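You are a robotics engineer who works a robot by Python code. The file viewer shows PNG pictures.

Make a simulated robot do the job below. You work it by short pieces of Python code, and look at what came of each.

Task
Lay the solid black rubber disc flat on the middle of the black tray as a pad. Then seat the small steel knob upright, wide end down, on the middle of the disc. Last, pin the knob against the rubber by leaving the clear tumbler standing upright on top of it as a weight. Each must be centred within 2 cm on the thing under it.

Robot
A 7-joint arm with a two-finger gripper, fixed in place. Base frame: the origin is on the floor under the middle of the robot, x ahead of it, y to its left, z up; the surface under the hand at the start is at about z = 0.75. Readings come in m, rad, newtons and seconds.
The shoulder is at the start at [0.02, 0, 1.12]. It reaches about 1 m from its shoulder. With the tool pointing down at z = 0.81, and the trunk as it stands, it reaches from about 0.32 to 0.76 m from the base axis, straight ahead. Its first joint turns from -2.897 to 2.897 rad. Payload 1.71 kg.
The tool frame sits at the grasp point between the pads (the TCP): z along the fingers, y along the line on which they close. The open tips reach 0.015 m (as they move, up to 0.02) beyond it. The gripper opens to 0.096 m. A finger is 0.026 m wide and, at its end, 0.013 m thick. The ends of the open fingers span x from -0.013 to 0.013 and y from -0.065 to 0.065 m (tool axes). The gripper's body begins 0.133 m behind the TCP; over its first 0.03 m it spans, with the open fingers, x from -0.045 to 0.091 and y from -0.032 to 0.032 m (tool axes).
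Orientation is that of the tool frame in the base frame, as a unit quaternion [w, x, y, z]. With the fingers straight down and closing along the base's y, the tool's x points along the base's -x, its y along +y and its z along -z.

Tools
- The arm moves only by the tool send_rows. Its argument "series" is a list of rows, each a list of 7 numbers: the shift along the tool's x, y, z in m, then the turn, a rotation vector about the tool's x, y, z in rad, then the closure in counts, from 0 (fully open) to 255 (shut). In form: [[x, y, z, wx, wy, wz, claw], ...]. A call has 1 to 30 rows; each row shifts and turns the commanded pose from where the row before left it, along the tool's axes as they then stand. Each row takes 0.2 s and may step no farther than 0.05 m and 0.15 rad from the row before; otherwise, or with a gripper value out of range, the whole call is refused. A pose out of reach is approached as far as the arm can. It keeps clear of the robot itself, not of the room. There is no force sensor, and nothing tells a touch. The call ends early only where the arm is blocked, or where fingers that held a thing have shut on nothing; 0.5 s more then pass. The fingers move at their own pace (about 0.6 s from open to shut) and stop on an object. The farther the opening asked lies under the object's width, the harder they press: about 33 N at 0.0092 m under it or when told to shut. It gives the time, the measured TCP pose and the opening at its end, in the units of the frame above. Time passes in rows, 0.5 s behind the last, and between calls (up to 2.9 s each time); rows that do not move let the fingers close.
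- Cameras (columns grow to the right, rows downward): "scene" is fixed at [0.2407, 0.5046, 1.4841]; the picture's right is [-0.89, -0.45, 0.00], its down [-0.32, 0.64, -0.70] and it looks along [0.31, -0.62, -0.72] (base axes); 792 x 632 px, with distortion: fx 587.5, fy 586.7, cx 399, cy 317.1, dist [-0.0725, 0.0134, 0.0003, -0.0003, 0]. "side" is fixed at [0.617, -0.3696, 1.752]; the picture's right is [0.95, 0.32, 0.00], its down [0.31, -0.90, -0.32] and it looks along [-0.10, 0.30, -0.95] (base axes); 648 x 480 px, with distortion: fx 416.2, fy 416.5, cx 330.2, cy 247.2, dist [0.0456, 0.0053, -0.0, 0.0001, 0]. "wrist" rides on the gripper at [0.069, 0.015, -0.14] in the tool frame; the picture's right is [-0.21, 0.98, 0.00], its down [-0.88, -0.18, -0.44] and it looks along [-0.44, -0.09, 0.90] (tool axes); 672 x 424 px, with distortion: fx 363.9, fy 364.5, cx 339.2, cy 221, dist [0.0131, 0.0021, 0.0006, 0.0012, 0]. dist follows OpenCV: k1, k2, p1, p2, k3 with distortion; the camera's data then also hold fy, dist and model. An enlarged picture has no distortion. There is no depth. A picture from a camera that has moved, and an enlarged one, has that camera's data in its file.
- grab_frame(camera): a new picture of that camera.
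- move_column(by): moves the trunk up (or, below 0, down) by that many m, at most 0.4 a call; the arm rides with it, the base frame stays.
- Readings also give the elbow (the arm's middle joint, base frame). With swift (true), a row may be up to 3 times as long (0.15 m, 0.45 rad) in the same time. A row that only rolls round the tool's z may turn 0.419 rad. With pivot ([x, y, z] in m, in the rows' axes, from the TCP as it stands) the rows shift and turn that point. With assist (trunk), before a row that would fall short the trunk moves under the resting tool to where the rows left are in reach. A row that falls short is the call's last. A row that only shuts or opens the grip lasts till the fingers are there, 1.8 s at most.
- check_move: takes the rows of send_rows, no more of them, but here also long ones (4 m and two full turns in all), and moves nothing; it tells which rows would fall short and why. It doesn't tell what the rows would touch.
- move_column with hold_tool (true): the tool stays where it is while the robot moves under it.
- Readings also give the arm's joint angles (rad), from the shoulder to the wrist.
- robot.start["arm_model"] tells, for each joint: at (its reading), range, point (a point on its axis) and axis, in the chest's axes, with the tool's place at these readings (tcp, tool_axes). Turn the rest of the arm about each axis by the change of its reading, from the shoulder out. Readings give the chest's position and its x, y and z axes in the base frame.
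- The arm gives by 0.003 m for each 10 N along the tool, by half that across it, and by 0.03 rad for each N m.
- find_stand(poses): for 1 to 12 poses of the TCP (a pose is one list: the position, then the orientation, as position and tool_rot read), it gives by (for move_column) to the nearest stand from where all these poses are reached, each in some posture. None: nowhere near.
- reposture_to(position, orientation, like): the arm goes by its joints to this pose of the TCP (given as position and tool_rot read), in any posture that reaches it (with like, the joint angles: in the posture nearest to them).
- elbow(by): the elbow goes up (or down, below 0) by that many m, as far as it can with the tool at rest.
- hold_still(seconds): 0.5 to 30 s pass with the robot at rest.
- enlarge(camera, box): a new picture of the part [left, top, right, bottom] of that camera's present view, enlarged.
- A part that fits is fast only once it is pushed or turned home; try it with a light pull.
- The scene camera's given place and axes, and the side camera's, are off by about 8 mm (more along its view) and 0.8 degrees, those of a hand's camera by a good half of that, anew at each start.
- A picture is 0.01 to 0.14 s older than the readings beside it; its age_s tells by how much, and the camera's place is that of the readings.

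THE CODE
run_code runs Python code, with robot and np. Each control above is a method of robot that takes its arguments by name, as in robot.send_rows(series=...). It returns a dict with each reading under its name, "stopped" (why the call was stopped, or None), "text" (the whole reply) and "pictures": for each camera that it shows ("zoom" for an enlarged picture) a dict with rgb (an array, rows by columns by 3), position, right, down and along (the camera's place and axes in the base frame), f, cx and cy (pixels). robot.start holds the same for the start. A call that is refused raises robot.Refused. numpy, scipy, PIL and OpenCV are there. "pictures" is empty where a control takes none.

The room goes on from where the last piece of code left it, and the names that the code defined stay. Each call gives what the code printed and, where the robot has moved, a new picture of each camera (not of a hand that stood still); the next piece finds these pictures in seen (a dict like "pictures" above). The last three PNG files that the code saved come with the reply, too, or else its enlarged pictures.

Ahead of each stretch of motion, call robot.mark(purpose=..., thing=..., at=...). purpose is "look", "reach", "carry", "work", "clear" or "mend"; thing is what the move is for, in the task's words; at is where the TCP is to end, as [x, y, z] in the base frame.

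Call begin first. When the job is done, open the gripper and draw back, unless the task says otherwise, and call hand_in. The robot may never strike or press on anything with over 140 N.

Request:
begin()

```text
The code runs in /workdir/runs/start0.
time: 0.0
position: [0.5749, 0.1025, 0.986]
tool_rot: [-0.001, -0.001, 1.0, 0.001]
grip_width: 0.096
joint angles: [-0.332, 0.6, -0.206, 1.651, 0.148, 0.89, 0.068]
elbow: [0.268, 0.0767, 1.4272]
trunk travel left (down, up): [-0.199, 0.187]
chest position: [0.0182, -0.0004, 1.119]
chest axes: [[0.9999, 0.0004, -0.0167], [-0.0004, 1.0, 0.0], [0.0167, 0.0, 0.9999]]
at 0 s; pictures: scene, wrist, side
```

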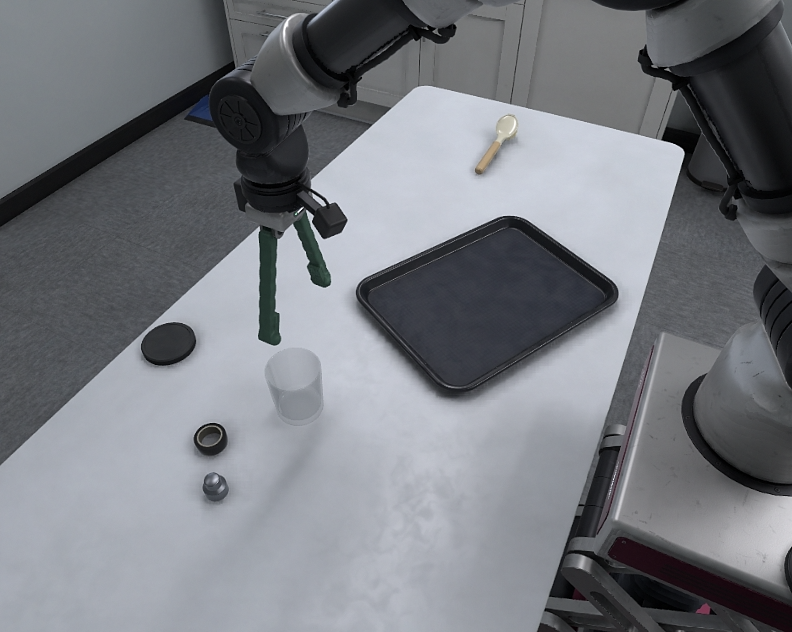

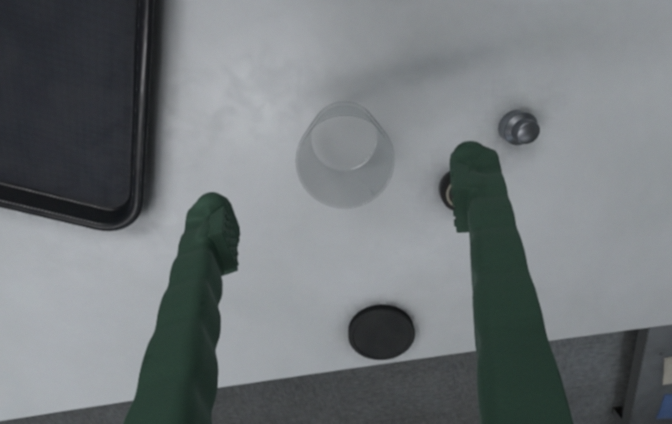

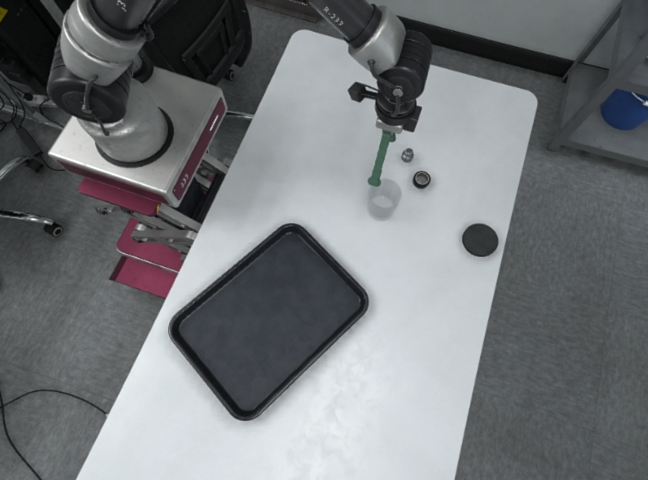

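```python
import pprint
s=robot.start
for k,v in s.items():
    if k not in('pictures',): print(k, v)
for c,p in s['pictures'].items():
    print(c,{k:(v if k!='rgb' else v.shape) for k,v in p.items()})
from PIL import Image
Z={}
def zoom(name,cam,box):
    r=robot.enlarge(camera=cam,box=box)
    p=r['pictures']['zoom']; Z[name]=p
    Image.fromarray(p['rgb']).save(name+'.png')
    print(name,{k:(v if k!='rgb' else v.shape) for k,v in p.items()})
    return p
zoom('sc_knob','scene',[170,410,270,510])
zoom('sc_disc','scene',[120,295,220,395])
zoom('sc_tum','scene',[240,330,350,440])
```

```text
stopped None
text time: 0.0
position: [0.5749, 0.1025, 0.986]
tool_rot: [-0.001, -0.001, 1.0, 0.001]
grip_width: 0.096
joint angles: [-0.332, 0.6, -0.206, 1.651, 0.148, 0.89, 0.068]
elbow: [0.268, 0.0767, 1.4272]
trunk travel left (down, up): [-0.199, 0.187]
chest position: [0.0182, -0.0004, 1.119]
chest axes: [[0.9999, 0.0004, -0.0167], [-0.0004, 1.0, 0.0], [0.0167, 0.0, 0.9999]]
time 0.0
position [0.5749, 0.1025, 0.986]
tool_rot [-0.001, -0.001, 1.0, 0.001]
grip_width 0.096
joint angles [-0.332, 0.6, -0.206, 1.651, 0.148, 0.89, 0.068]
elbow [0.268, 0.0767, 1.4272]
trunk travel left (down, up) [-0.199, 0.187]
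chest position [0.0182, -0.0004, 1.119]
chest axes [[0.9999, 0.0004, -0.0167], [-0.0004, 1.0, 0.0], [0.0167, 0.0, 0.9999]]
arm_model {'at': [-0.33196, 0.60022, -0.2063, 1.65126, 0.14818, 0.89029, 0.06824], 'range': [[-2.86234, 2.86234], [-1.46608, 2.05949], [-2.56563, 2.56563], [0.03491, 2.56563], [-2.86234, 2.86234], [-2.00713, 2.00713], [-3.00197, 3.00197]], 'point': [[0.0042, 0.0, -0.1689], [0.0013, 0.0, 0.0005], [0.0642, 0.0222, 0.1012], [0.2431, 0.0767, 0.3154], [0.3515, 0.0899, 0.2805], [0.5339, 0.1024, 0.1419], [0.5361, 0.1025, 0.0719]], 'axis': [[0.0167, 0.0, -0.9999], [-0.3258, 0.9454, -0.0054], [0.5202, 0.184, 0.834], [-0.1572, 0.9805, -0.1183], [0.7949, 0.0545, -0.6043], [-0.0689, 0.9976, -0.0007], [0.0316, 0.0015, -0.9995]], 'slides': [False, False, False, False, False, False, False], 'tcp': [0.542, 0.1028, -0.115], 'tool_axes': [[-0.9995, -0.0008, -0.0316], [-0.0008, 1.0, 0.0015], [0.0316, 0.0015, -0.9995]]}
scene {'position': array([0.2407, 0.5046, 1.4841]), 'right': array([-0.8942, -0.4476,  0.    ]), 'down': array([-0.3215,  0.6423, -0.6957]), 'along': array([ 0.3114, -0.6221, -0.7183]), 'f': 587.5, 'cx': 399.0, 'cy': 317.1, 'fy': 586.7, 'dist': array([-0.0725,  0.0134,  0.0003, -0.0003,  0.    ]), 'model': 'radial', 'age_s': 0.05, 'rgb': (632, 792, 3)}
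wrist {'position': array([0.5055, 0.1182, 1.1259]), 'right': array([2.054e-01, 9.787e-01, 6.000e-04]), 'down': array([ 0.8774, -0.1844,  0.443 ]), 'along': array([ 0.4337, -0.0904, -0.8966]), 'f': 363.9, 'cx': 339.2, 'cy': 221.0, 'fy': 364.5, 'dist': array([0.0131, 0.0021, 0.0006, 0.0012, 0.    ]), 'model': 'radial', 'age_s': 0.039, 'rgb': (424, 672, 3)}
side {'position': array([ 0.617 , -0.3696,  1.752 ]), 'right': array([0.9458, 0.3248, 0.    ]), 'down': array([ 0.3078, -0.8964, -0.319 ]), 'along': array([-0.1036,  0.3017, -0.9477]), 'f': 416.2, 'cx': 330.2, 'cy': 247.2, 'fy': 416.5, 'dist': array([ 0.0456,  0.0053, -0.    ,  0.0001,  0.    ]), 'model': 'radial', 'age_s': 0.04, 'rgb': (480, 648, 3)}
sc_knob {'position': array([0.2407, 0.5046, 1.4841]), 'right': array([-0.8942, -0.4476,  0.    ]), 'down': array([-0.3215,  0.6423, -0.6957]), 'along': array([ 0.3114, -0.6221, -0.7183]), 'f': 3598.7, 'cx': 1507.2, 'cy': -572.6, 'age_s': 0.05, 'rgb': (632, 792, 3)}
sc_disc {'position': array([0.2407, 0.5046, 1.4841]), 'right': array([-0.8942, -0.4476,  0.    ]), 'down': array([-0.3215,  0.6423, -0.6957]), 'along': array([ 0.3114, -0.6221, -0.7183]), 'f': 3649.7, 'cx': 1837.2, 'cy': 139.6, 'age_s': 0.05, 'rgb': (632, 792, 3)}
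sc_tum {'position': array([0.2407, 0.5046, 1.4841]), 'right': array([-0.8942, -0.4476,  0.    ]), 'down': array([-0.3215,  0.6423, -0.6957]), 'along': array([ 0.3114, -0.6221, -0.7183]), 'f': 3343.1, 'cx': 991.5, 'cy': -73.6, 'age_s': 0.05, 'rgb': (632, 792, 3)}
at 0 s; pictures: sc_knob.png, sc_disc.png, sc_tum.png
```

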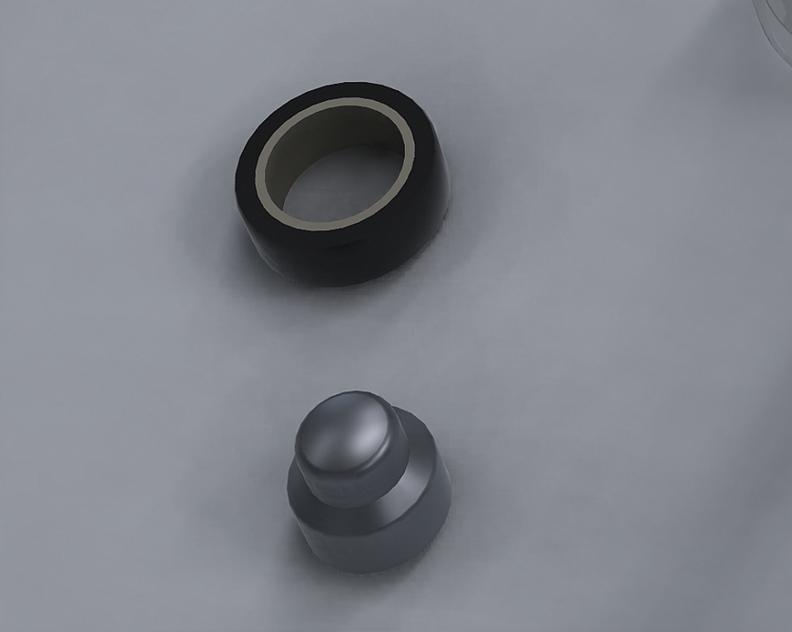

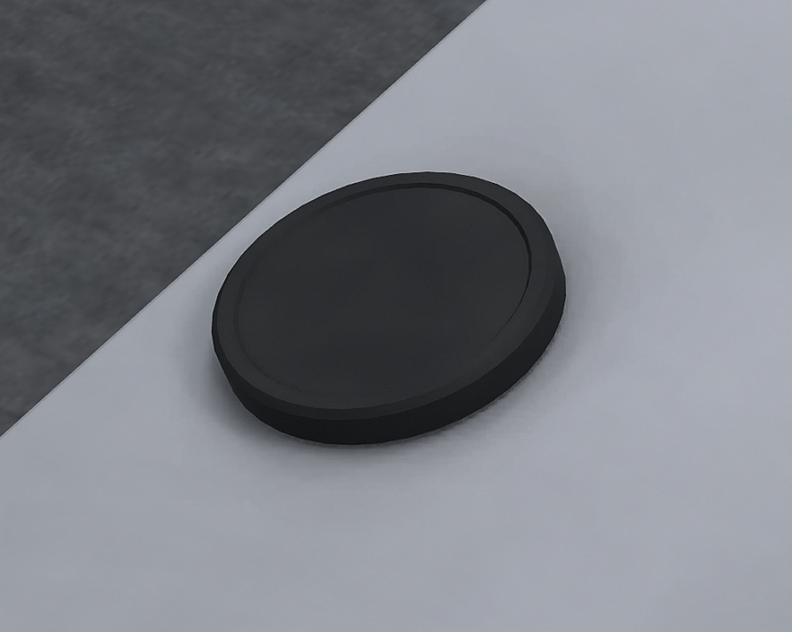

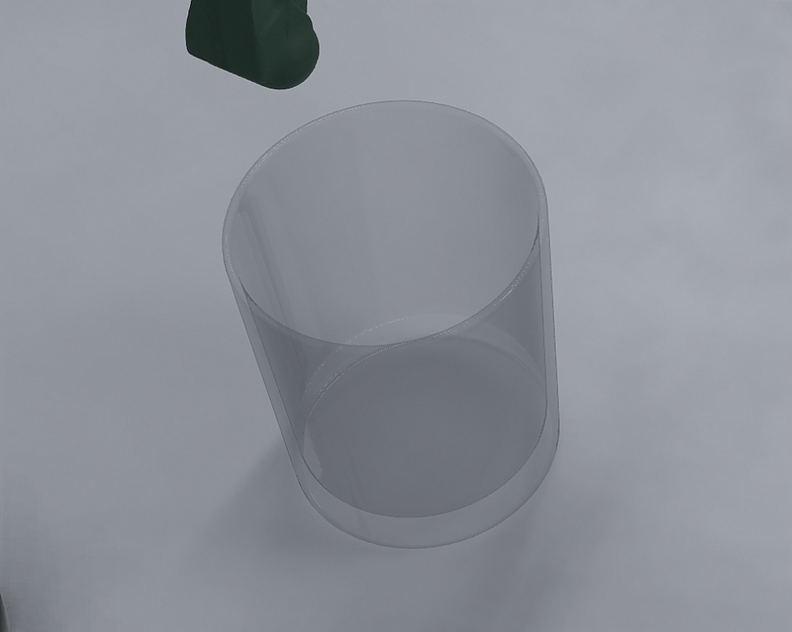

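```python
zoom('si_knob','side',[355,135,455,225])
zoom('si_disc','side',[435,200,525,280])
zoom('si_tray','side',[155,210,385,430])
```

```text
si_knob {'position': array([ 0.617 , -0.3696,  1.752 ]), 'right': array([0.9458, 0.3248, 0.    ]), 'down': array([ 0.3078, -0.8964, -0.319 ]), 'along': array([-0.1036,  0.3017, -0.9477]), 'f': 2233.8, 'cx': -76.0, 'cy': 599.5, 'age_s': 0.04, 'rgb': (481, 648, 3)}
si_disc {'position': array([ 0.617 , -0.3696,  1.752 ]), 'right': array([0.9458, 0.3248, 0.    ]), 'down': array([ 0.3078, -0.8964, -0.319 ]), 'along': array([-0.1036,  0.3017, -0.9477]), 'f': 2513.6, 'cx': -573.8, 'cy': 283.6, 'age_s': 0.04, 'rgb': (481, 648, 3)}
si_tray {'position': array([ 0.617 , -0.3696,  1.752 ]), 'right': array([0.9458, 0.3248, 0.    ]), 'down': array([ 0.3078, -0.8964, -0.319 ]), 'along': array([-0.1036,  0.3017, -0.9477]), 'f': 918.3, 'cx': 455.2, 'cy': 81.9, 'age_s': 0.04, 'rgb': (481, 648, 3)}
at 0 s; pictures: si_knob.png, si_disc.png, si_tray.png
```

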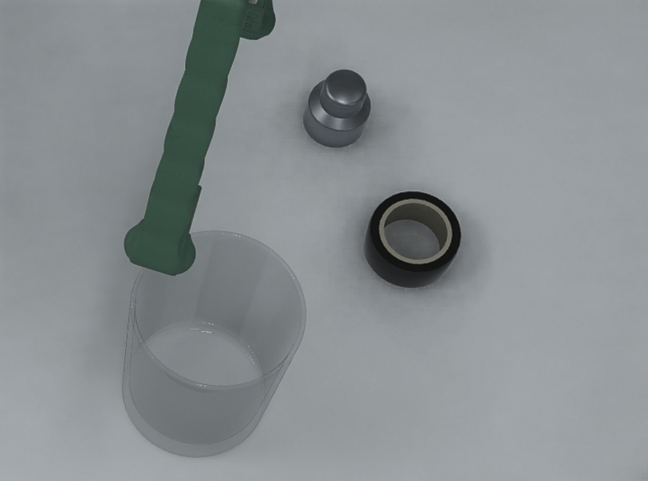

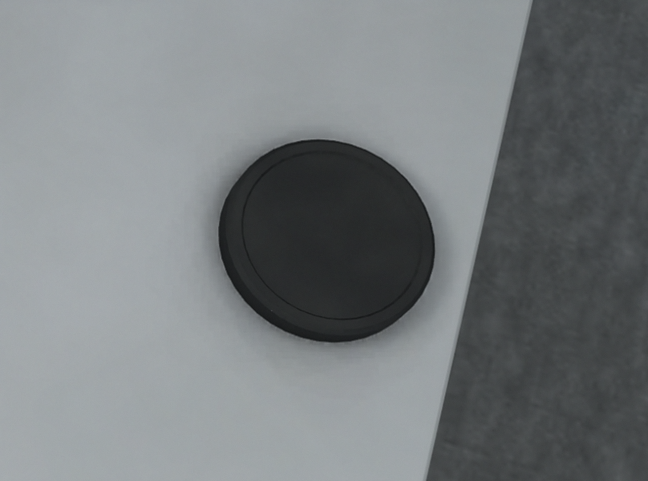

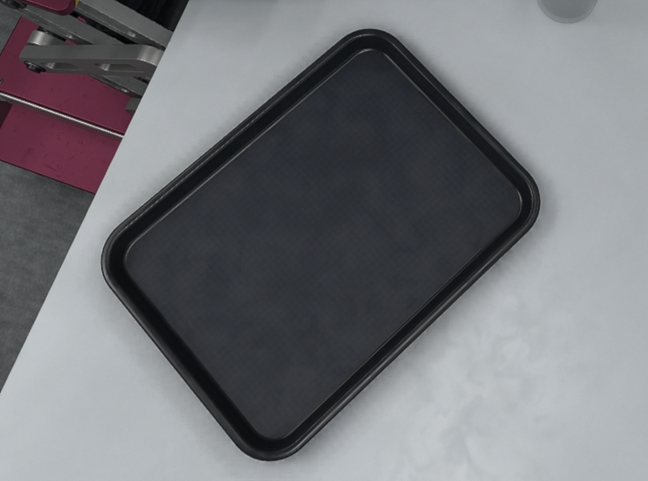

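```python
zoom('w_knob','wrist',[465,90,575,165])
zoom('w_disc','wrist',[325,293,440,370])
zoom('w_tum','wrist',[260,90,430,220])
```

```text
w_knob {'position': array([0.5055, 0.1182, 1.1259]), 'right': array([2.054e-01, 9.787e-01, 6.000e-04]), 'down': array([ 0.8774, -0.1844,  0.443 ]), 'along': array([ 0.4337, -0.0904, -0.8966]), 'f': 2055.5, 'cx': -678.2, 'cy': 736.4, 'age_s': 0.039, 'rgb': (422, 672, 3)}
w_disc {'position': array([0.5055, 0.1182, 1.1259]), 'right': array([2.054e-01, 9.787e-01, 6.000e-04]), 'down': array([ 0.8774, -0.1844,  0.443 ]), 'along': array([ 0.4337, -0.0904, -0.8966]), 'f': 2006.3, 'cx': 98.1, 'cy': -395.4, 'age_s': 0.039, 'rgb': (422, 672, 3)}
w_tum {'position': array([0.5055, 0.1182, 1.1259]), 'right': array([2.054e-01, 9.787e-01, 6.000e-04]), 'down': array([ 0.8774, -0.1844,  0.443 ]), 'along': array([ 0.4337, -0.0904, -0.8966]), 'f': 1185.8, 'cx': 317.3, 'cy': 425.6, 'age_s': 0.039, 'rgb': (422, 672, 3)}
at 0 s; pictures: w_knob.png, w_disc.png, w_tum.png
```

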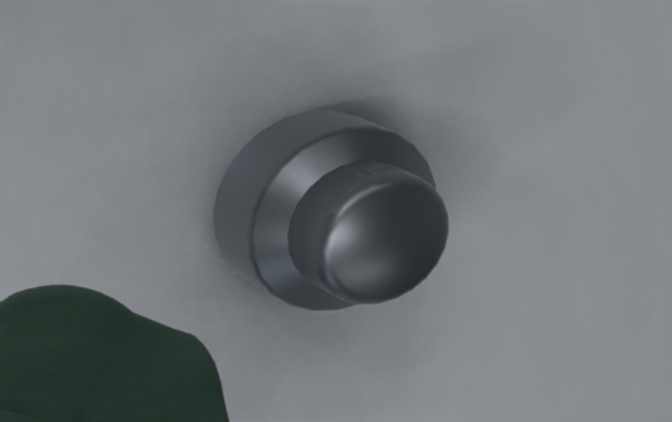

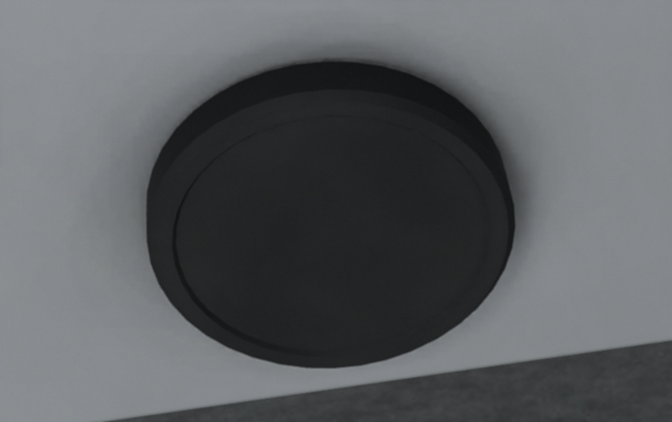

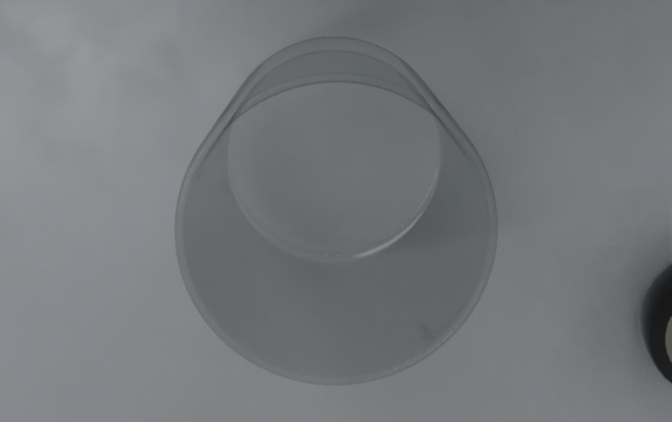

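```python
import cv2
from scipy.optimize import least_squares
from scipy.spatial.transform import Rotation as Rot
def ray(p,u,v):
    if 'dist' in p and p['dist'] is not None:
        K=np.array([[p['f'],0,p['cx']],[0,p.get('fy',p['f']),p['cy']],[0,0,1.]])
        x,y=cv2.undistortPoints(np.array([[[u,v]]],float),K,np.array(p['dist'],float))[0,0]
    else:
        x=(u-p['cx'])/p['f'];y=(v-p['cy'])/p['f']
    d=x*p['right']+y*p['down']+p['along']
    return np.array(p['position']),d/np.linalg.norm(d)
def onz(p,u,v,z):
    o,d=ray(p,u,v);return o+d*(z-o[2])/d[2]
def proj(p,X):
    X=np.atleast_2d(X)-p['position']
    c=np.stack([X@p['right'],X@p['down'],X@p['along']],1)
    if 'dist' in p and p['dist'] is not None:
        K=np.array([[p['f'],0,p['cx']],[0,p.get('fy',p['f']),p['cy']],[0,0,1.]])
        return cv2.projectPoints(c,np.zeros(3),np.zeros(3),K,np.array(p['dist'],float))[0][:,0]
    return np.stack([p['f']*c[:,0]/c[:,2]+p['cx'],p['f']*c[:,1]/c[:,2]+p['cy']],1)
def tri(obs):
    A=np.zeros((3,3));b=np.zeros(3);R=[]
    for p,u,v in obs:
        o,d=ray(p,u,v);M=np.eye(3)-np.outer(d,d);A+=M;b+=M@o;R.append((o,M))
    X=np.linalg.solve(A,b)
    return X.round(4),[np.round(M@(X-o),4) for o,M in R]
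np.set_printoptions(precision=4,suppress=True,linewidth=150)
print('knob top',tri([(Z['sc_knob'],345,431),(Z['si_knob'],345,86),(Z['w_knob'],387,242)]))
print('disc top',tri([(Z['sc_disc'],383,289),(Z['si_disc'],331,235),(Z['w_disc'],333,236)]))
print('tum top',tri([(Z['sc_tum'],385,222),(Z['si_knob'],218,310),(Z['w_tum'],336,231)]))
print('tum bot',tri([(Z['sc_tum'],427,441),(Z['si_knob'],196,389),(Z['w_tum'],335,144)]))
print('tape',tri([(Z['sc_knob'],335,164),(Z['si_knob'],415,231)]))
for n,(u,v) in dict(sc_disc=(383,289),si_disc=(331,235),w_disc=(333,236)).items(): print(n,onz(Z[n],u,v,0.762))
for n,(u,v) in dict(sc_knob=(345,431),si_knob=(345,86),w_knob=(387,242)).items(): print(n,onz(Z[n],u,v,0.79))
zoom('sc_tray','scene',[345,195,630,405]);
zoom('sc_fing','scene',[230,240,350,360]);
zoom('si_fing','side',[345,110,425,200]);
```

```text
knob top (array([0.6245, 0.2731, 0.779 ]), [array([-0.0085, -0.0022, -0.004 ]), array([0.0032, 0.0067, 0.0044]), array([ 0.0053, -0.0045, -0.0003])])
disc top (array([0.8678, 0.0984, 0.7553]), [array([-0.0071, -0.0017, -0.0052]), array([0.0055, 0.0049, 0.0036]), array([ 0.0015, -0.0032,  0.0016])])
tum top (array([0.6004, 0.1021, 0.8343]), [array([-0.0089, -0.0016, -0.0041]), array([0.0027, 0.0042, 0.0021]), array([ 0.0062, -0.0026,  0.002 ])])
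tum bot (array([0.6   , 0.1034, 0.7439]), [array([-0.0092, -0.0017, -0.0036]), array([0.0022, 0.0043, 0.002 ]), array([ 0.007 , -0.0026,  0.0017])])
tape (array([0.6831, 0.2123, 0.7615]), [array([-0.0067, -0.0038, -0.0026]), array([0.0067, 0.0038, 0.0026])])
sc_disc [0.8736 0.1009 0.762 ]
si_disc [0.8598 0.0888 0.762 ]
w_disc [0.8582 0.1019 0.762 ]
sc_knob [0.6291 0.2776 0.79  ]
si_knob [0.6213 0.2564 0.79  ]
w_knob [0.6157 0.2727 0.79  ]
sc_tray {'position': array([0.2407, 0.5046, 1.4841]), 'right': array([-0.8942, -0.4476,  0.    ]), 'down': array([-0.3215,  0.6423, -0.6957]), 'along': array([ 0.3114, -0.6221, -0.7183]), 'f': 1612.1, 'cx': 148.5, 'cy': 364.0, 'age_s': 0.05, 'rgb': (632, 792, 3)}
sc_fing {'position': array([0.2407, 0.5046, 1.4841]), 'right': array([-0.8942, -0.4476,  0.    ]), 'down': array([-0.3215,  0.6423, -0.6957]), 'along': array([ 0.3114, -0.6221, -0.7183]), 'f': 3070.9, 'cx': 969.0, 'cy': 406.4, 'age_s': 0.05, 'rgb': (632, 792, 3)}
si_fing {'position': array([ 0.617 , -0.3696,  1.752 ]), 'right': array([0.9458, 0.3248, 0.    ]), 'down': array([ 0.3078, -0.8964, -0.319 ]), 'along': array([-0.1036,  0.3017, -0.9477]), 'f': 2241.9, 'cx': 29.7, 'cy': 734.6, 'age_s': 0.04, 'rgb': (481, 648, 3)}
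at 0 s; pictures: sc_tray.png, sc_fing.png, si_fing.png
```

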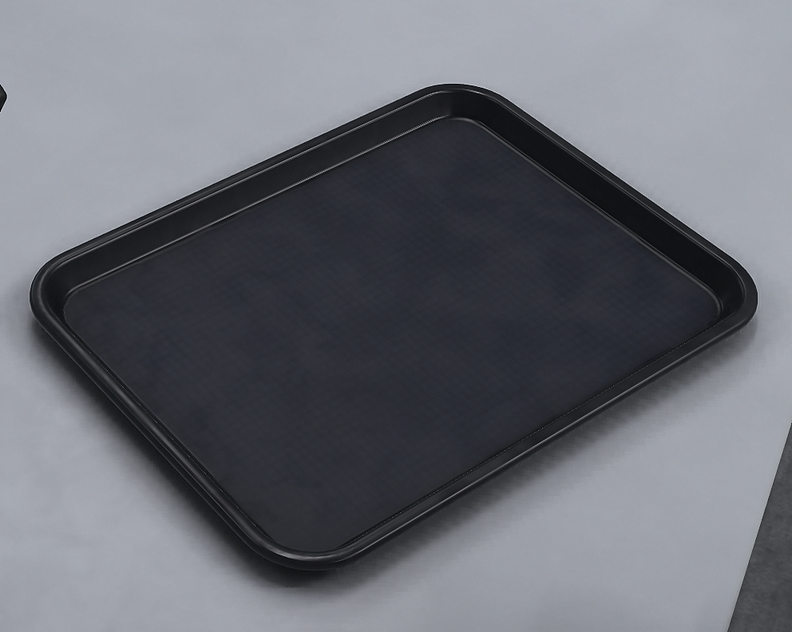

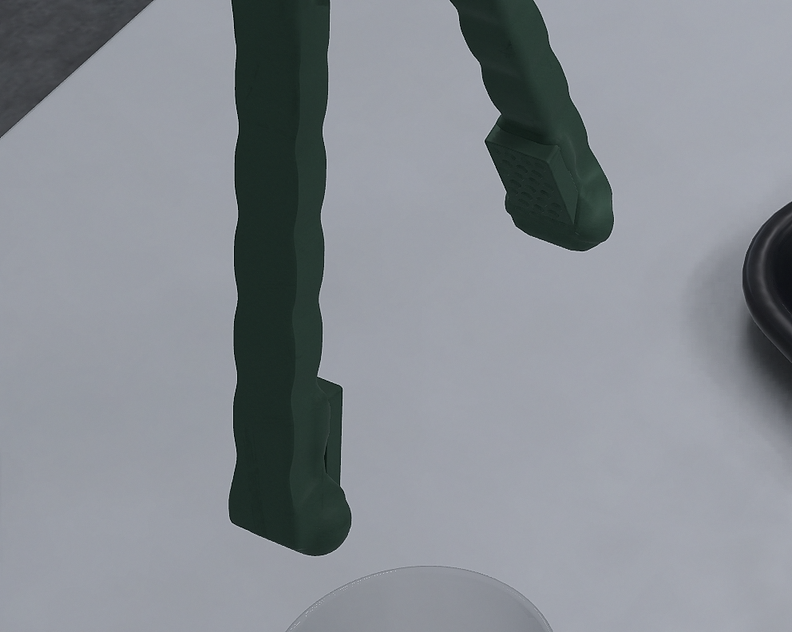

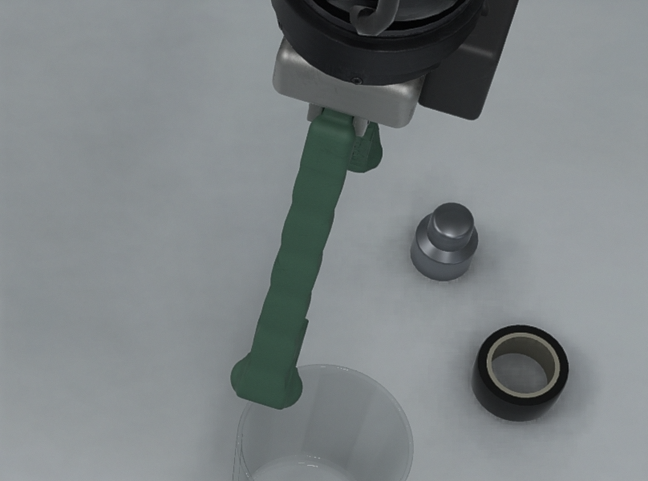

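```python
R0=Rot.from_quat([0,1,0,0])  # x,y,z,w
def Rtool(yaw=0,tilt=0):
    # tilt>0: fingers lean outward (away from robot)
    return Rot.from_euler('z',yaw)*Rot.from_euler('y',-tilt)*R0
def wxyz(R): 
    q=R.as_quat();return [float(q[3]),float(q[0]),float(q[1]),float(q[2])]
print(Rtool(0,0.3).as_matrix())
for t in [0,5,10,15,20,25,30,35,40]:
    r=robot.find_stand(poses=[[0.865,0.1,0.765]+wxyz(Rtool(0.115,np.radians(t)))])
    print(t,r['text'])
def circ_fit(p,pts,z):
    P=np.array([onz(p,u,v,z)[:2] for u,v in pts])
    f=lambda a:np.linalg.norm(P-a[:2],axis=1)-a[2]
    r=least_squares(f,[*P.mean(0),0.02]);return r.x,np.abs(r.fun).max()
print(circ_fit(Z['w_disc'],[(147,240),(330,367),(514,228),(335,90)],0.757))
print(circ_fit(Z['sc_disc'],[(212,330),(430,171),(558,275),(340,418)],0.757))
print(circ_fit(Z['w_tum'],[(176,228),(336,384),(497,228),(335,77)],0.835))
print(circ_fit(Z['sc_tum'],[(222,245),(405,100),(548,205),(360,346)],0.835))
```

```text
[[-0.9553  0.      0.2955]
 [ 0.      1.      0.    ]
 [-0.2955  0.     -0.9553]]
0 by: None
5 by: None
10 by: None
15 by: None
20 by: None
25 by: None
30 by: None
35 by: -0.1
40 by: -0.1
(array([0.8623, 0.1011, 0.0444]), np.float64(7.242291288205027e-05))
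(array([0.8766, 0.0981, 0.0443]), np.float64(0.0002995088408851848))
(array([0.5956, 0.1044, 0.0405]), np.float64(0.0002547063792807322))
(array([0.6116, 0.1008, 0.0398]), np.float64(0.0005244917865240492))
at 0 s; pictures: scene, wrist, side
```

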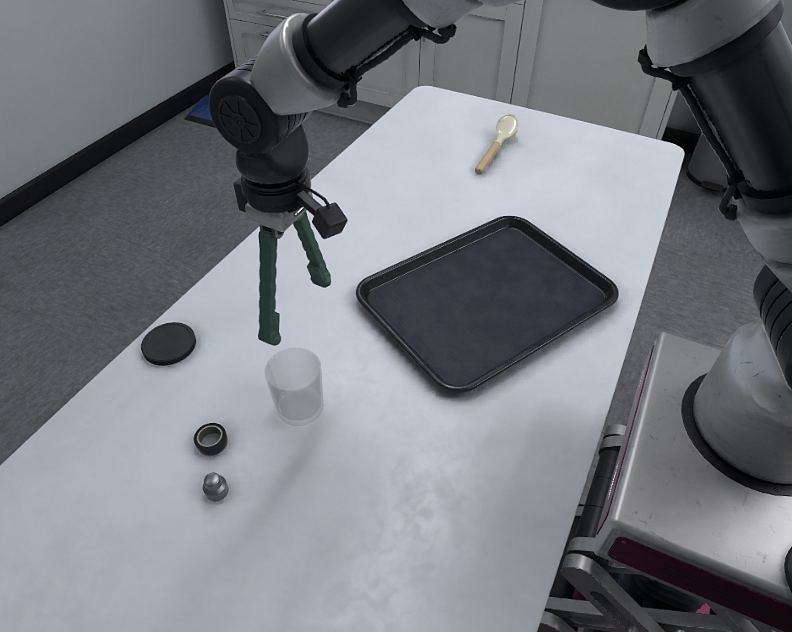

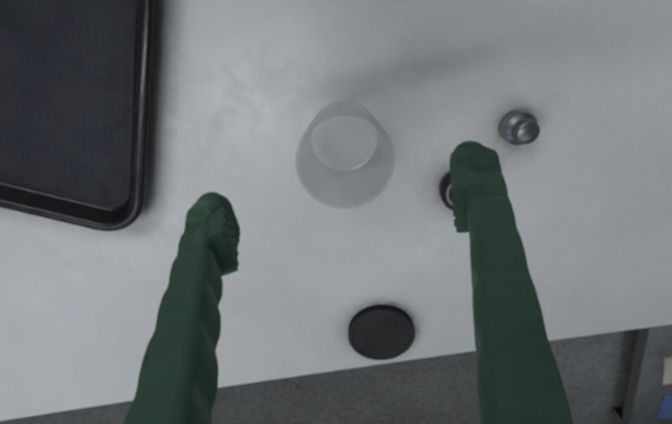

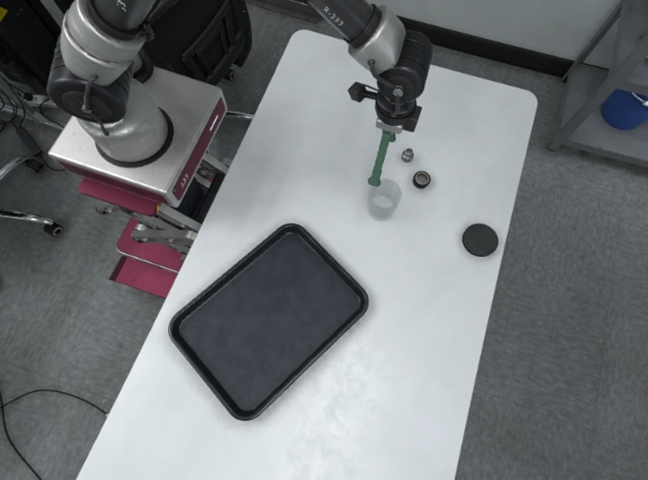

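```python
def zoomg(name,cam,box,g=0.6):
    r=robot.enlarge(camera=cam,box=box)
    p=r['pictures']['zoom']; Z[name]=p
    Image.fromarray((255*(p['rgb']/255.)**g).astype(np.uint8)).save(name+'.png')
    return p
zoomg('w_fL','wrist',[160,180,280,290]);zoomg('w_fR','wrist',[420,130,540,240]);zoomg('sc_f2','scene',[295,245,345,295])
for x in [0.78,0.80,0.82,0.84,0.85,0.86,0.87,0.88]:
    out=[]
    for t in [0,10,15,20,25,30,35,40,45,50]:
        r=robot.find_stand(poses=[[x,0.1,0.765]+wxyz(Rtool(0.115,np.radians(t)))])
        out.append((t,r['by']))
    print(x,out)
```

```text
0.78 [(0, None), (10, None), (15, -0.1), (20, -0.1), (25, -0.1), (30, -0.1), (35, -0.1), (40, -0.1), (45, -0.1), (50, 0.0)]
0.8 [(0, None), (10, None), (15, None), (20, -0.1), (25, -0.1), (30, -0.1), (35, -0.1), (40, -0.1), (45, -0.1), (50, -0.1)]
0.82 [(0, None), (10, None), (15, None), (20, None), (25, -0.1), (30, -0.1), (35, -0.1), (40, -0.1), (45, -0.1), (50, -0.1)]
0.84 [(0, None), (10, None), (15, None), (20, None), (25, None), (30, -0.1), (35, -0.1), (40, -0.1), (45, -0.1), (50, -0.1)]
0.85 [(0, None), (10, None), (15, None), (20, None), (25, None), (30, None), (35, -0.1), (40, -0.1), (45, -0.1), (50, -0.1)]
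0.86 [(0, None), (10, None), (15, None), (20, None), (25, None), (30, None), (35, -0.1), (40, -0.1), (45, -0.1), (50, -0.1)]
0.87 [(0, None), (10, None), (15, None), (20, None), (25, None), (30, None), (35, None), (40, -0.1), (45, -0.1), (50, -0.1)]
0.88 [(0, None), (10, None), (15, None), (20, None), (25, None), (30, None), (35, None), (40, -0.1), (45, -0.1), (50, -0.1)]
at 0 s; pictures: scene, wrist, side, w_fL.png, w_fR.png, sc_f2.png
```

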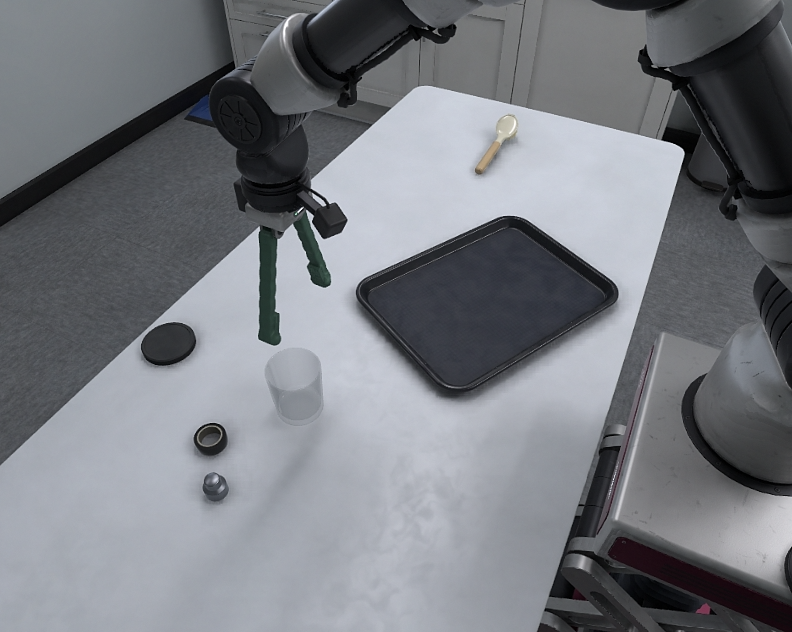

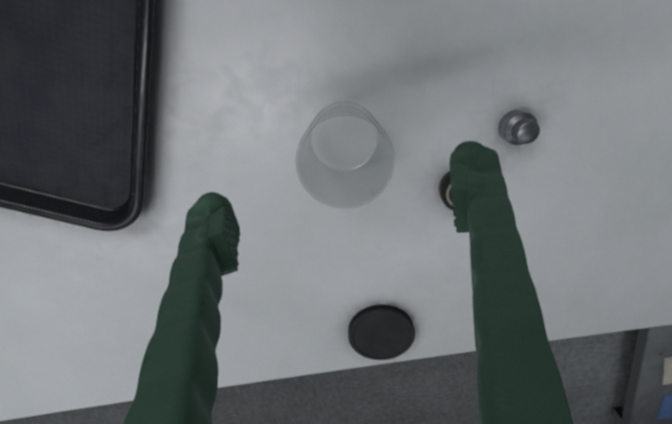

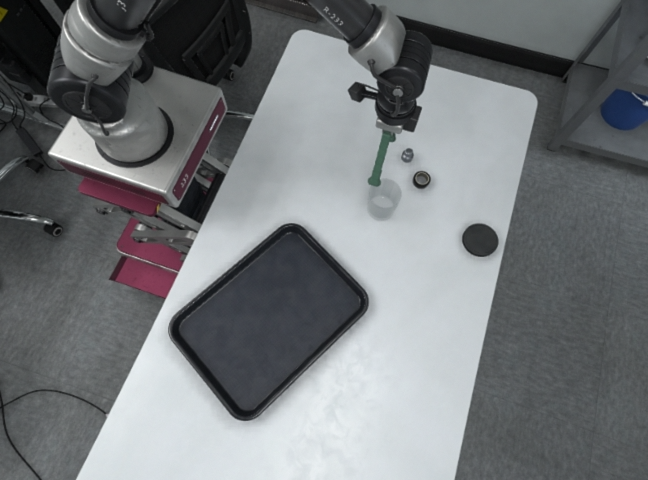

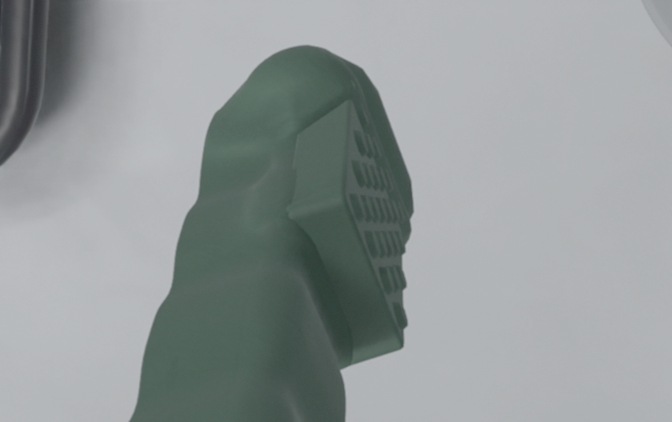

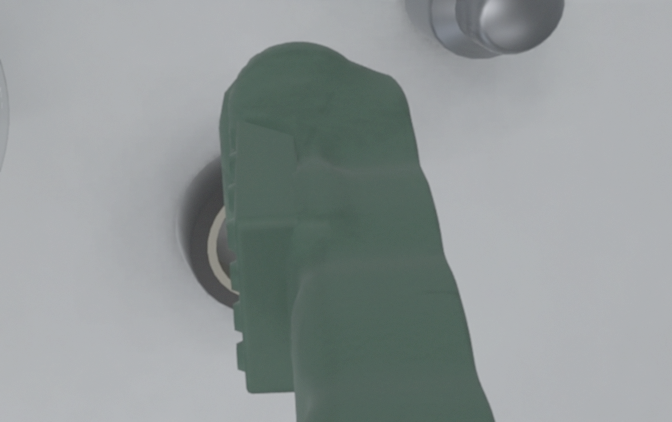

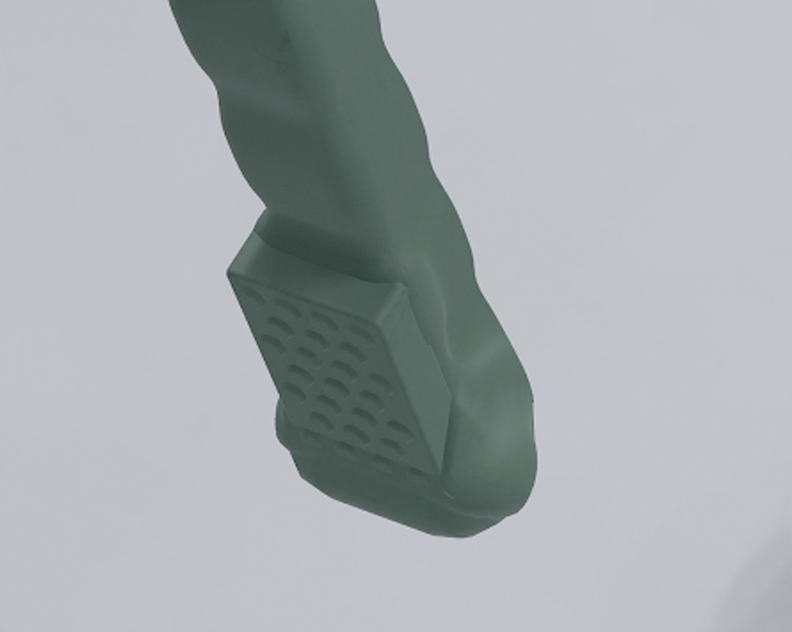

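```python
def stretch(p,lo,hi):
    g=p['rgb'].astype(float).mean(2)
    return (255*np.clip((g-lo)/(hi-lo),0,1)).astype(np.uint8)
Image.fromarray(stretch(Z['sc_disc'],10,70)).save('a.png')
Image.fromarray(stretch(Z['w_disc'],10,60)).save('b.png')
Image.fromarray(stretch(Z['si_disc'],10,70)).save('c.png')
from scipy.spatial.transform import Slerp
def Rq(q): return Rot.from_quat([q[1],q[2],q[3],q[0]])
def rows_from(poses,claws,p0,R0_):
    rows=[];p=np.array(p0,float);R=R0_
    for (pn,Rn),c in zip(poses,claws):
        rows.append([*map(float,R.inv().apply(pn-p)),*map(float,(R.inv()*Rn).as_rotvec()),float(c)])
        p=np.array(pn);R=Rn
    return rows
P0=np.array(robot.start['position']);Rs=Rq(robot.start['tool_rot'])
for t in [25,30,33,36,40,45]:
    Rg=Rtool(0.115,np.radians(t))
    rows=rows_from([(np.array([0.82,0.097,0.84]),Rg),(np.array([0.86,0.101,0.765]),Rg)],[0,0],P0,Rs)
    print(t,robot.check_move(series=rows)['text'])
```

```text
25 every row is in reach
30 every row is in reach
33 every row is in reach
36 every row is in reach
40 every row is in reach
45 every row is in reach
at 0 s; pictures: scene, wrist, side, a.png, b.png, c.png
```

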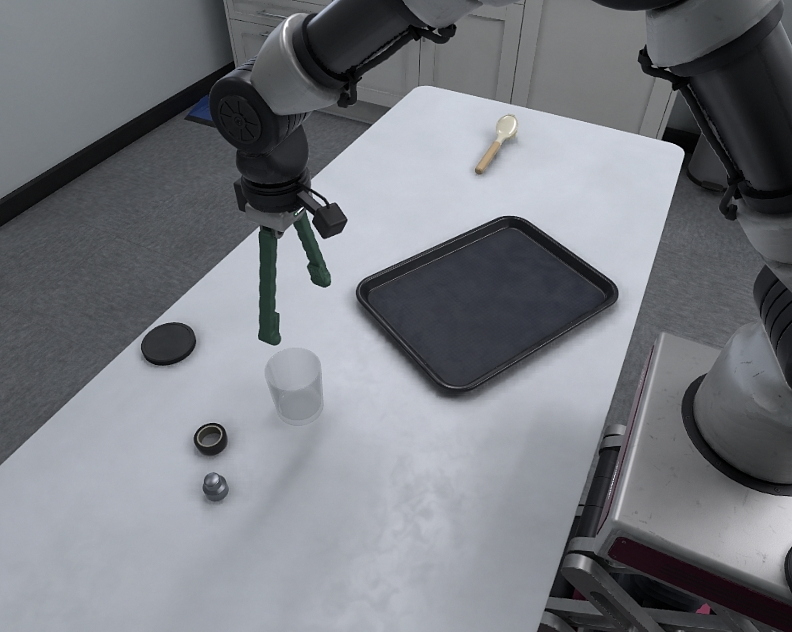

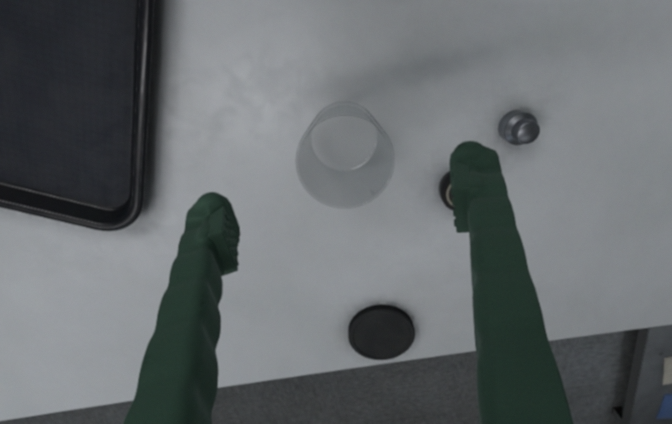

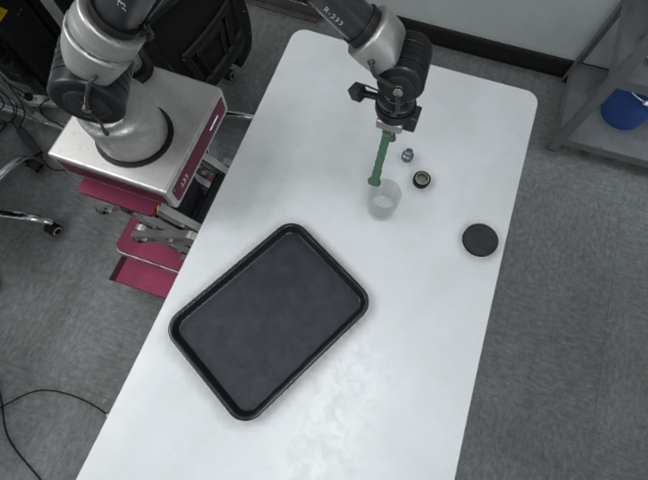

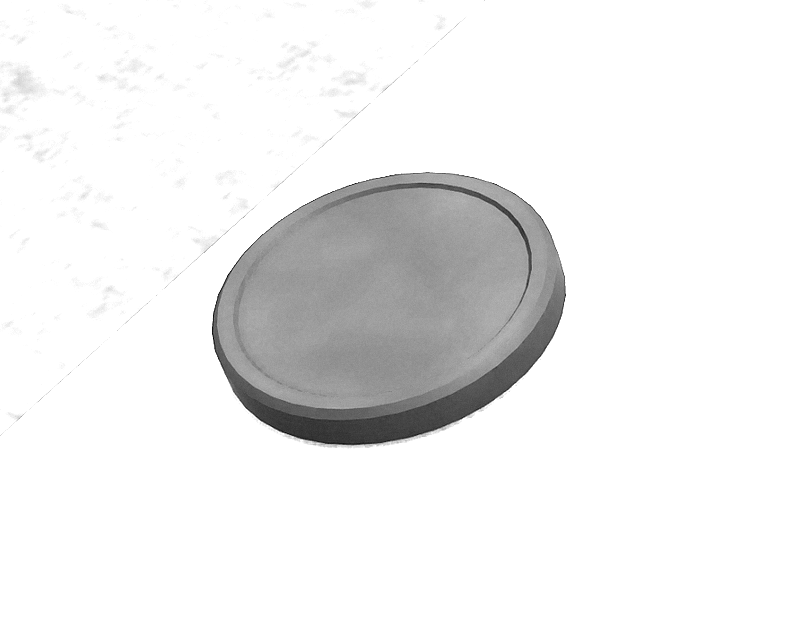

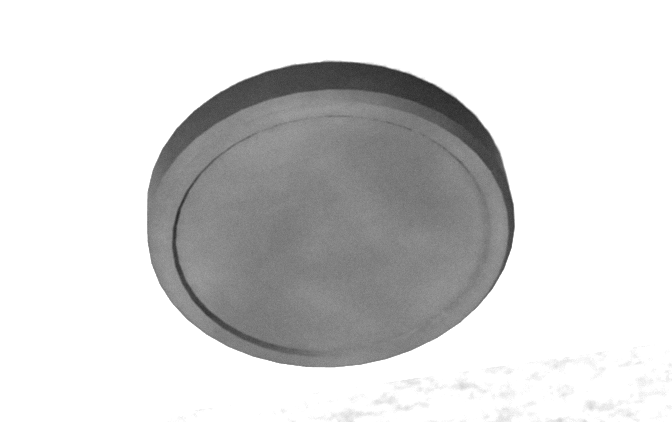

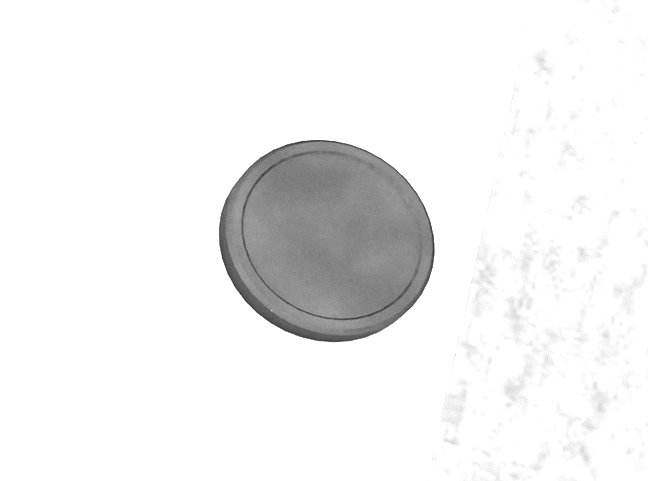

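```python
from scipy import ndimage as ndi
from PIL import ImageDraw
def gray(p): return p['rgb'].astype(float).mean(2)
def contour(p,seed,th,step=6):
    g=gray(p);gs=ndi.gaussian_filter(g,0.8)
    m=gs<th;lab,_=ndi.label(m);m=ndi.binary_fill_holes(lab==lab[seed[1],seed[0]])
    c=max(cv2.findContours(m.astype(np.uint8),cv2.RETR_EXTERNAL,cv2.CHAIN_APPROX_NONE)[0],key=len)[:,0].astype(float)
    cs=ndi.gaussian_filter1d(c,4,axis=0,mode='wrap');t=np.gradient(cs,axis=0);t/=np.linalg.norm(t,axis=1)[:,None]+1e-9
    n=np.stack([t[:,1],-t[:,0]],1);out=[]
    H,W=g.shape
    for i in range(0,len(c),step):
        if min(c[i])<5 or c[i,0]>W-6 or c[i,1]>H-6: continue
        s=np.arange(-3,3.01,0.1);q=c[i]+s[:,None]*n[i]
        v=ndi.map_coordinates(gs,[q[:,1],q[:,0]],order=1);d=np.abs(ndi.gaussian_filter1d(v,5,order=1))
        out.append(q[d.argmax()])
    return np.array(out)
def circ3(c,z,r,a): return np.stack([c[0]+r*np.cos(a),c[1]+r*np.sin(a),np.full_like(a,z)],1)
def snap(p,c,z,r,w=3,mode='abs',arc=None,n=72):
    # arc: (centre angle rel. to direction towards the camera, half width)
    g=ndi.gaussian_filter(gray(p),0.8)
    a0=np.arctan2(p['position'][1]-c[1],p['position'][0]-c[0])
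    a=np.linspace(0,2*np.pi,n,endpoint=False) if arc is None else a0+arc[0]+np.linspace(-arc[1],arc[1],max(6,int(n*arc[1]/np.pi)))
    U=proj(p,circ3(c,z,r,a));T=proj(p,circ3(c,z,r,a+1e-3))-U;O=proj(p,circ3(c,z,r*1.01,a))-U
    out=[];H,W=g.shape
    for u,t,o in zip(U,T,O):
        if min(u)<6 or u[0]>W-7 or u[1]>H-7: continue
        t=t/np.linalg.norm(t);nn=np.array([t[1],-t[0]]);nn*=np.sign(nn@o)
        s=np.arange(-w-1,w+1.01,0.1);v=0
        for k in range(-3,4):
            q=u+s[:,None]*nn+k*t;v=v+ndi.map_coordinates(g,[q[:,1],q[:,0]],order=1)
        d=ndi.gaussian_filter1d(v,5,order=1)
        d={'abs':np.abs(d),'up':d,'down':-d,'dark':-v}[mode][10:-10]
        out.append(u+s[10:-10][d.argmax()]*nn)
    return np.array(out)
def show(p,ptsl,name,g=0.7):
    im=Image.fromarray((255*(p['rgb']/255.)**g).astype(np.uint8));d=ImageDraw.Draw(im)
    for pts,col in zip(ptsl,['red','lime','cyan','yellow','magenta','orange']*4):
        for u,v in pts: d.ellipse([u-0.8,v-0.8,u+0.8,v+0.8],fill=col)
    if name: im.save(name)
    return im
def montage(ims,name,cols=2):
    w=max(i.width for i in ims);h=max(i.height for i in ims);rows=(len(ims)+cols-1)//cols
    M=Image.new('RGB',(w*cols,h*rows))
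    for k,i in enumerate(ims): M.paste(i,((k%cols)*w,(k//cols)*h))
    M.save(name)
def zq(name,cam,box):
    Z[name]=robot.enlarge(camera=cam,box=[int(round(b)) for b in box])['pictures']['zoom'];return Z[name]
zq('w_tray','wrist',[0,0,260,250])
E={}
E['sc_disc','disc']=contour(Z['sc_disc'],(383,289),55)
E['si_disc','disc']=contour(Z['si_disc'],(331,235),65)
E['w_disc','disc']=contour(Z['w_disc'],(333,236),52)
E['sc_tray','tray']=contour(Z['sc_tray'],(400,300),68,12)
E['si_tray','tray']=contour(Z['si_tray'],(320,240),72,12)
E['w_tray','tray']=contour(Z['w_tray'],(150,150),62,12)
def fitsnap(nm,pts,z,**k):
    a,_=circ_fit(Z[nm],pts,z)
    for it in range(2):
        e=snap(Z[nm],a[:2],z,a[2],**k)
        if k.get('arc') is None: a,_=circ_fit(Z[nm],e,z)
    return e
E['w_tum','tumtop']=fitsnap('w_tum',[(176,228),(336,384),(497,228),(335,77)],0.835,mode='up',arc=(np.pi,1.9))
E['sc_tum','tumtop']=fitsnap('sc_tum',[(222,245),(405,100),(548,205),(360,348)],0.835,mode='up',arc=(np.pi,1.6))
E['si_knob','tumtop']=fitsnap('si_knob',[(130,305),(217,231),(306,315),(222,391)],0.835,mode='up',arc=(np.pi-0.55,1.05))
E['w_tum','tumbot']=fitsnap('w_tum',[(335,37),(262,63),(410,66)],0.745,mode='up',arc=(0,0.8))
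E['sc_tum','tumbot']=fitsnap('sc_tum',[(407,548),(311,504),(557,450)],0.745,mode='up',arc=(0,1.2))
E['si_knob','tumbot']=fitsnap('si_knob',[(196,456),(124,402),(252,430)],0.745,mode='up',arc=(0,1.1))
E['sc_knob','tapeO']=fitsnap('sc_knob',[(255,183),(353,97),(415,147),(316,231)],0.763,mode='down')
E['si_knob','tapeO']=fitsnap('si_knob',[(379,229),(414,199),(452,233),(417,264)],0.763,mode='down')
ims=[show(Z[n],[v for k,v in E.items() if k[0]==n],None) for n in ['sc_disc','si_disc','w_disc','sc_knob']];montage(ims,'a.png')
ims=[show(Z[n],[v for k,v in E.items() if k[0]==n],None) for n in ['sc_tray','si_tray','w_tray']];montage(ims,'b.png')
ims=[show(Z[n],[v for k,v in E.items() if k[0]==n],None) for n in ['sc_tum','si_knob','w_tum']];montage(ims,'c.png')
```

```text
at 0 s; pictures: a.png, b.png, c.png
```

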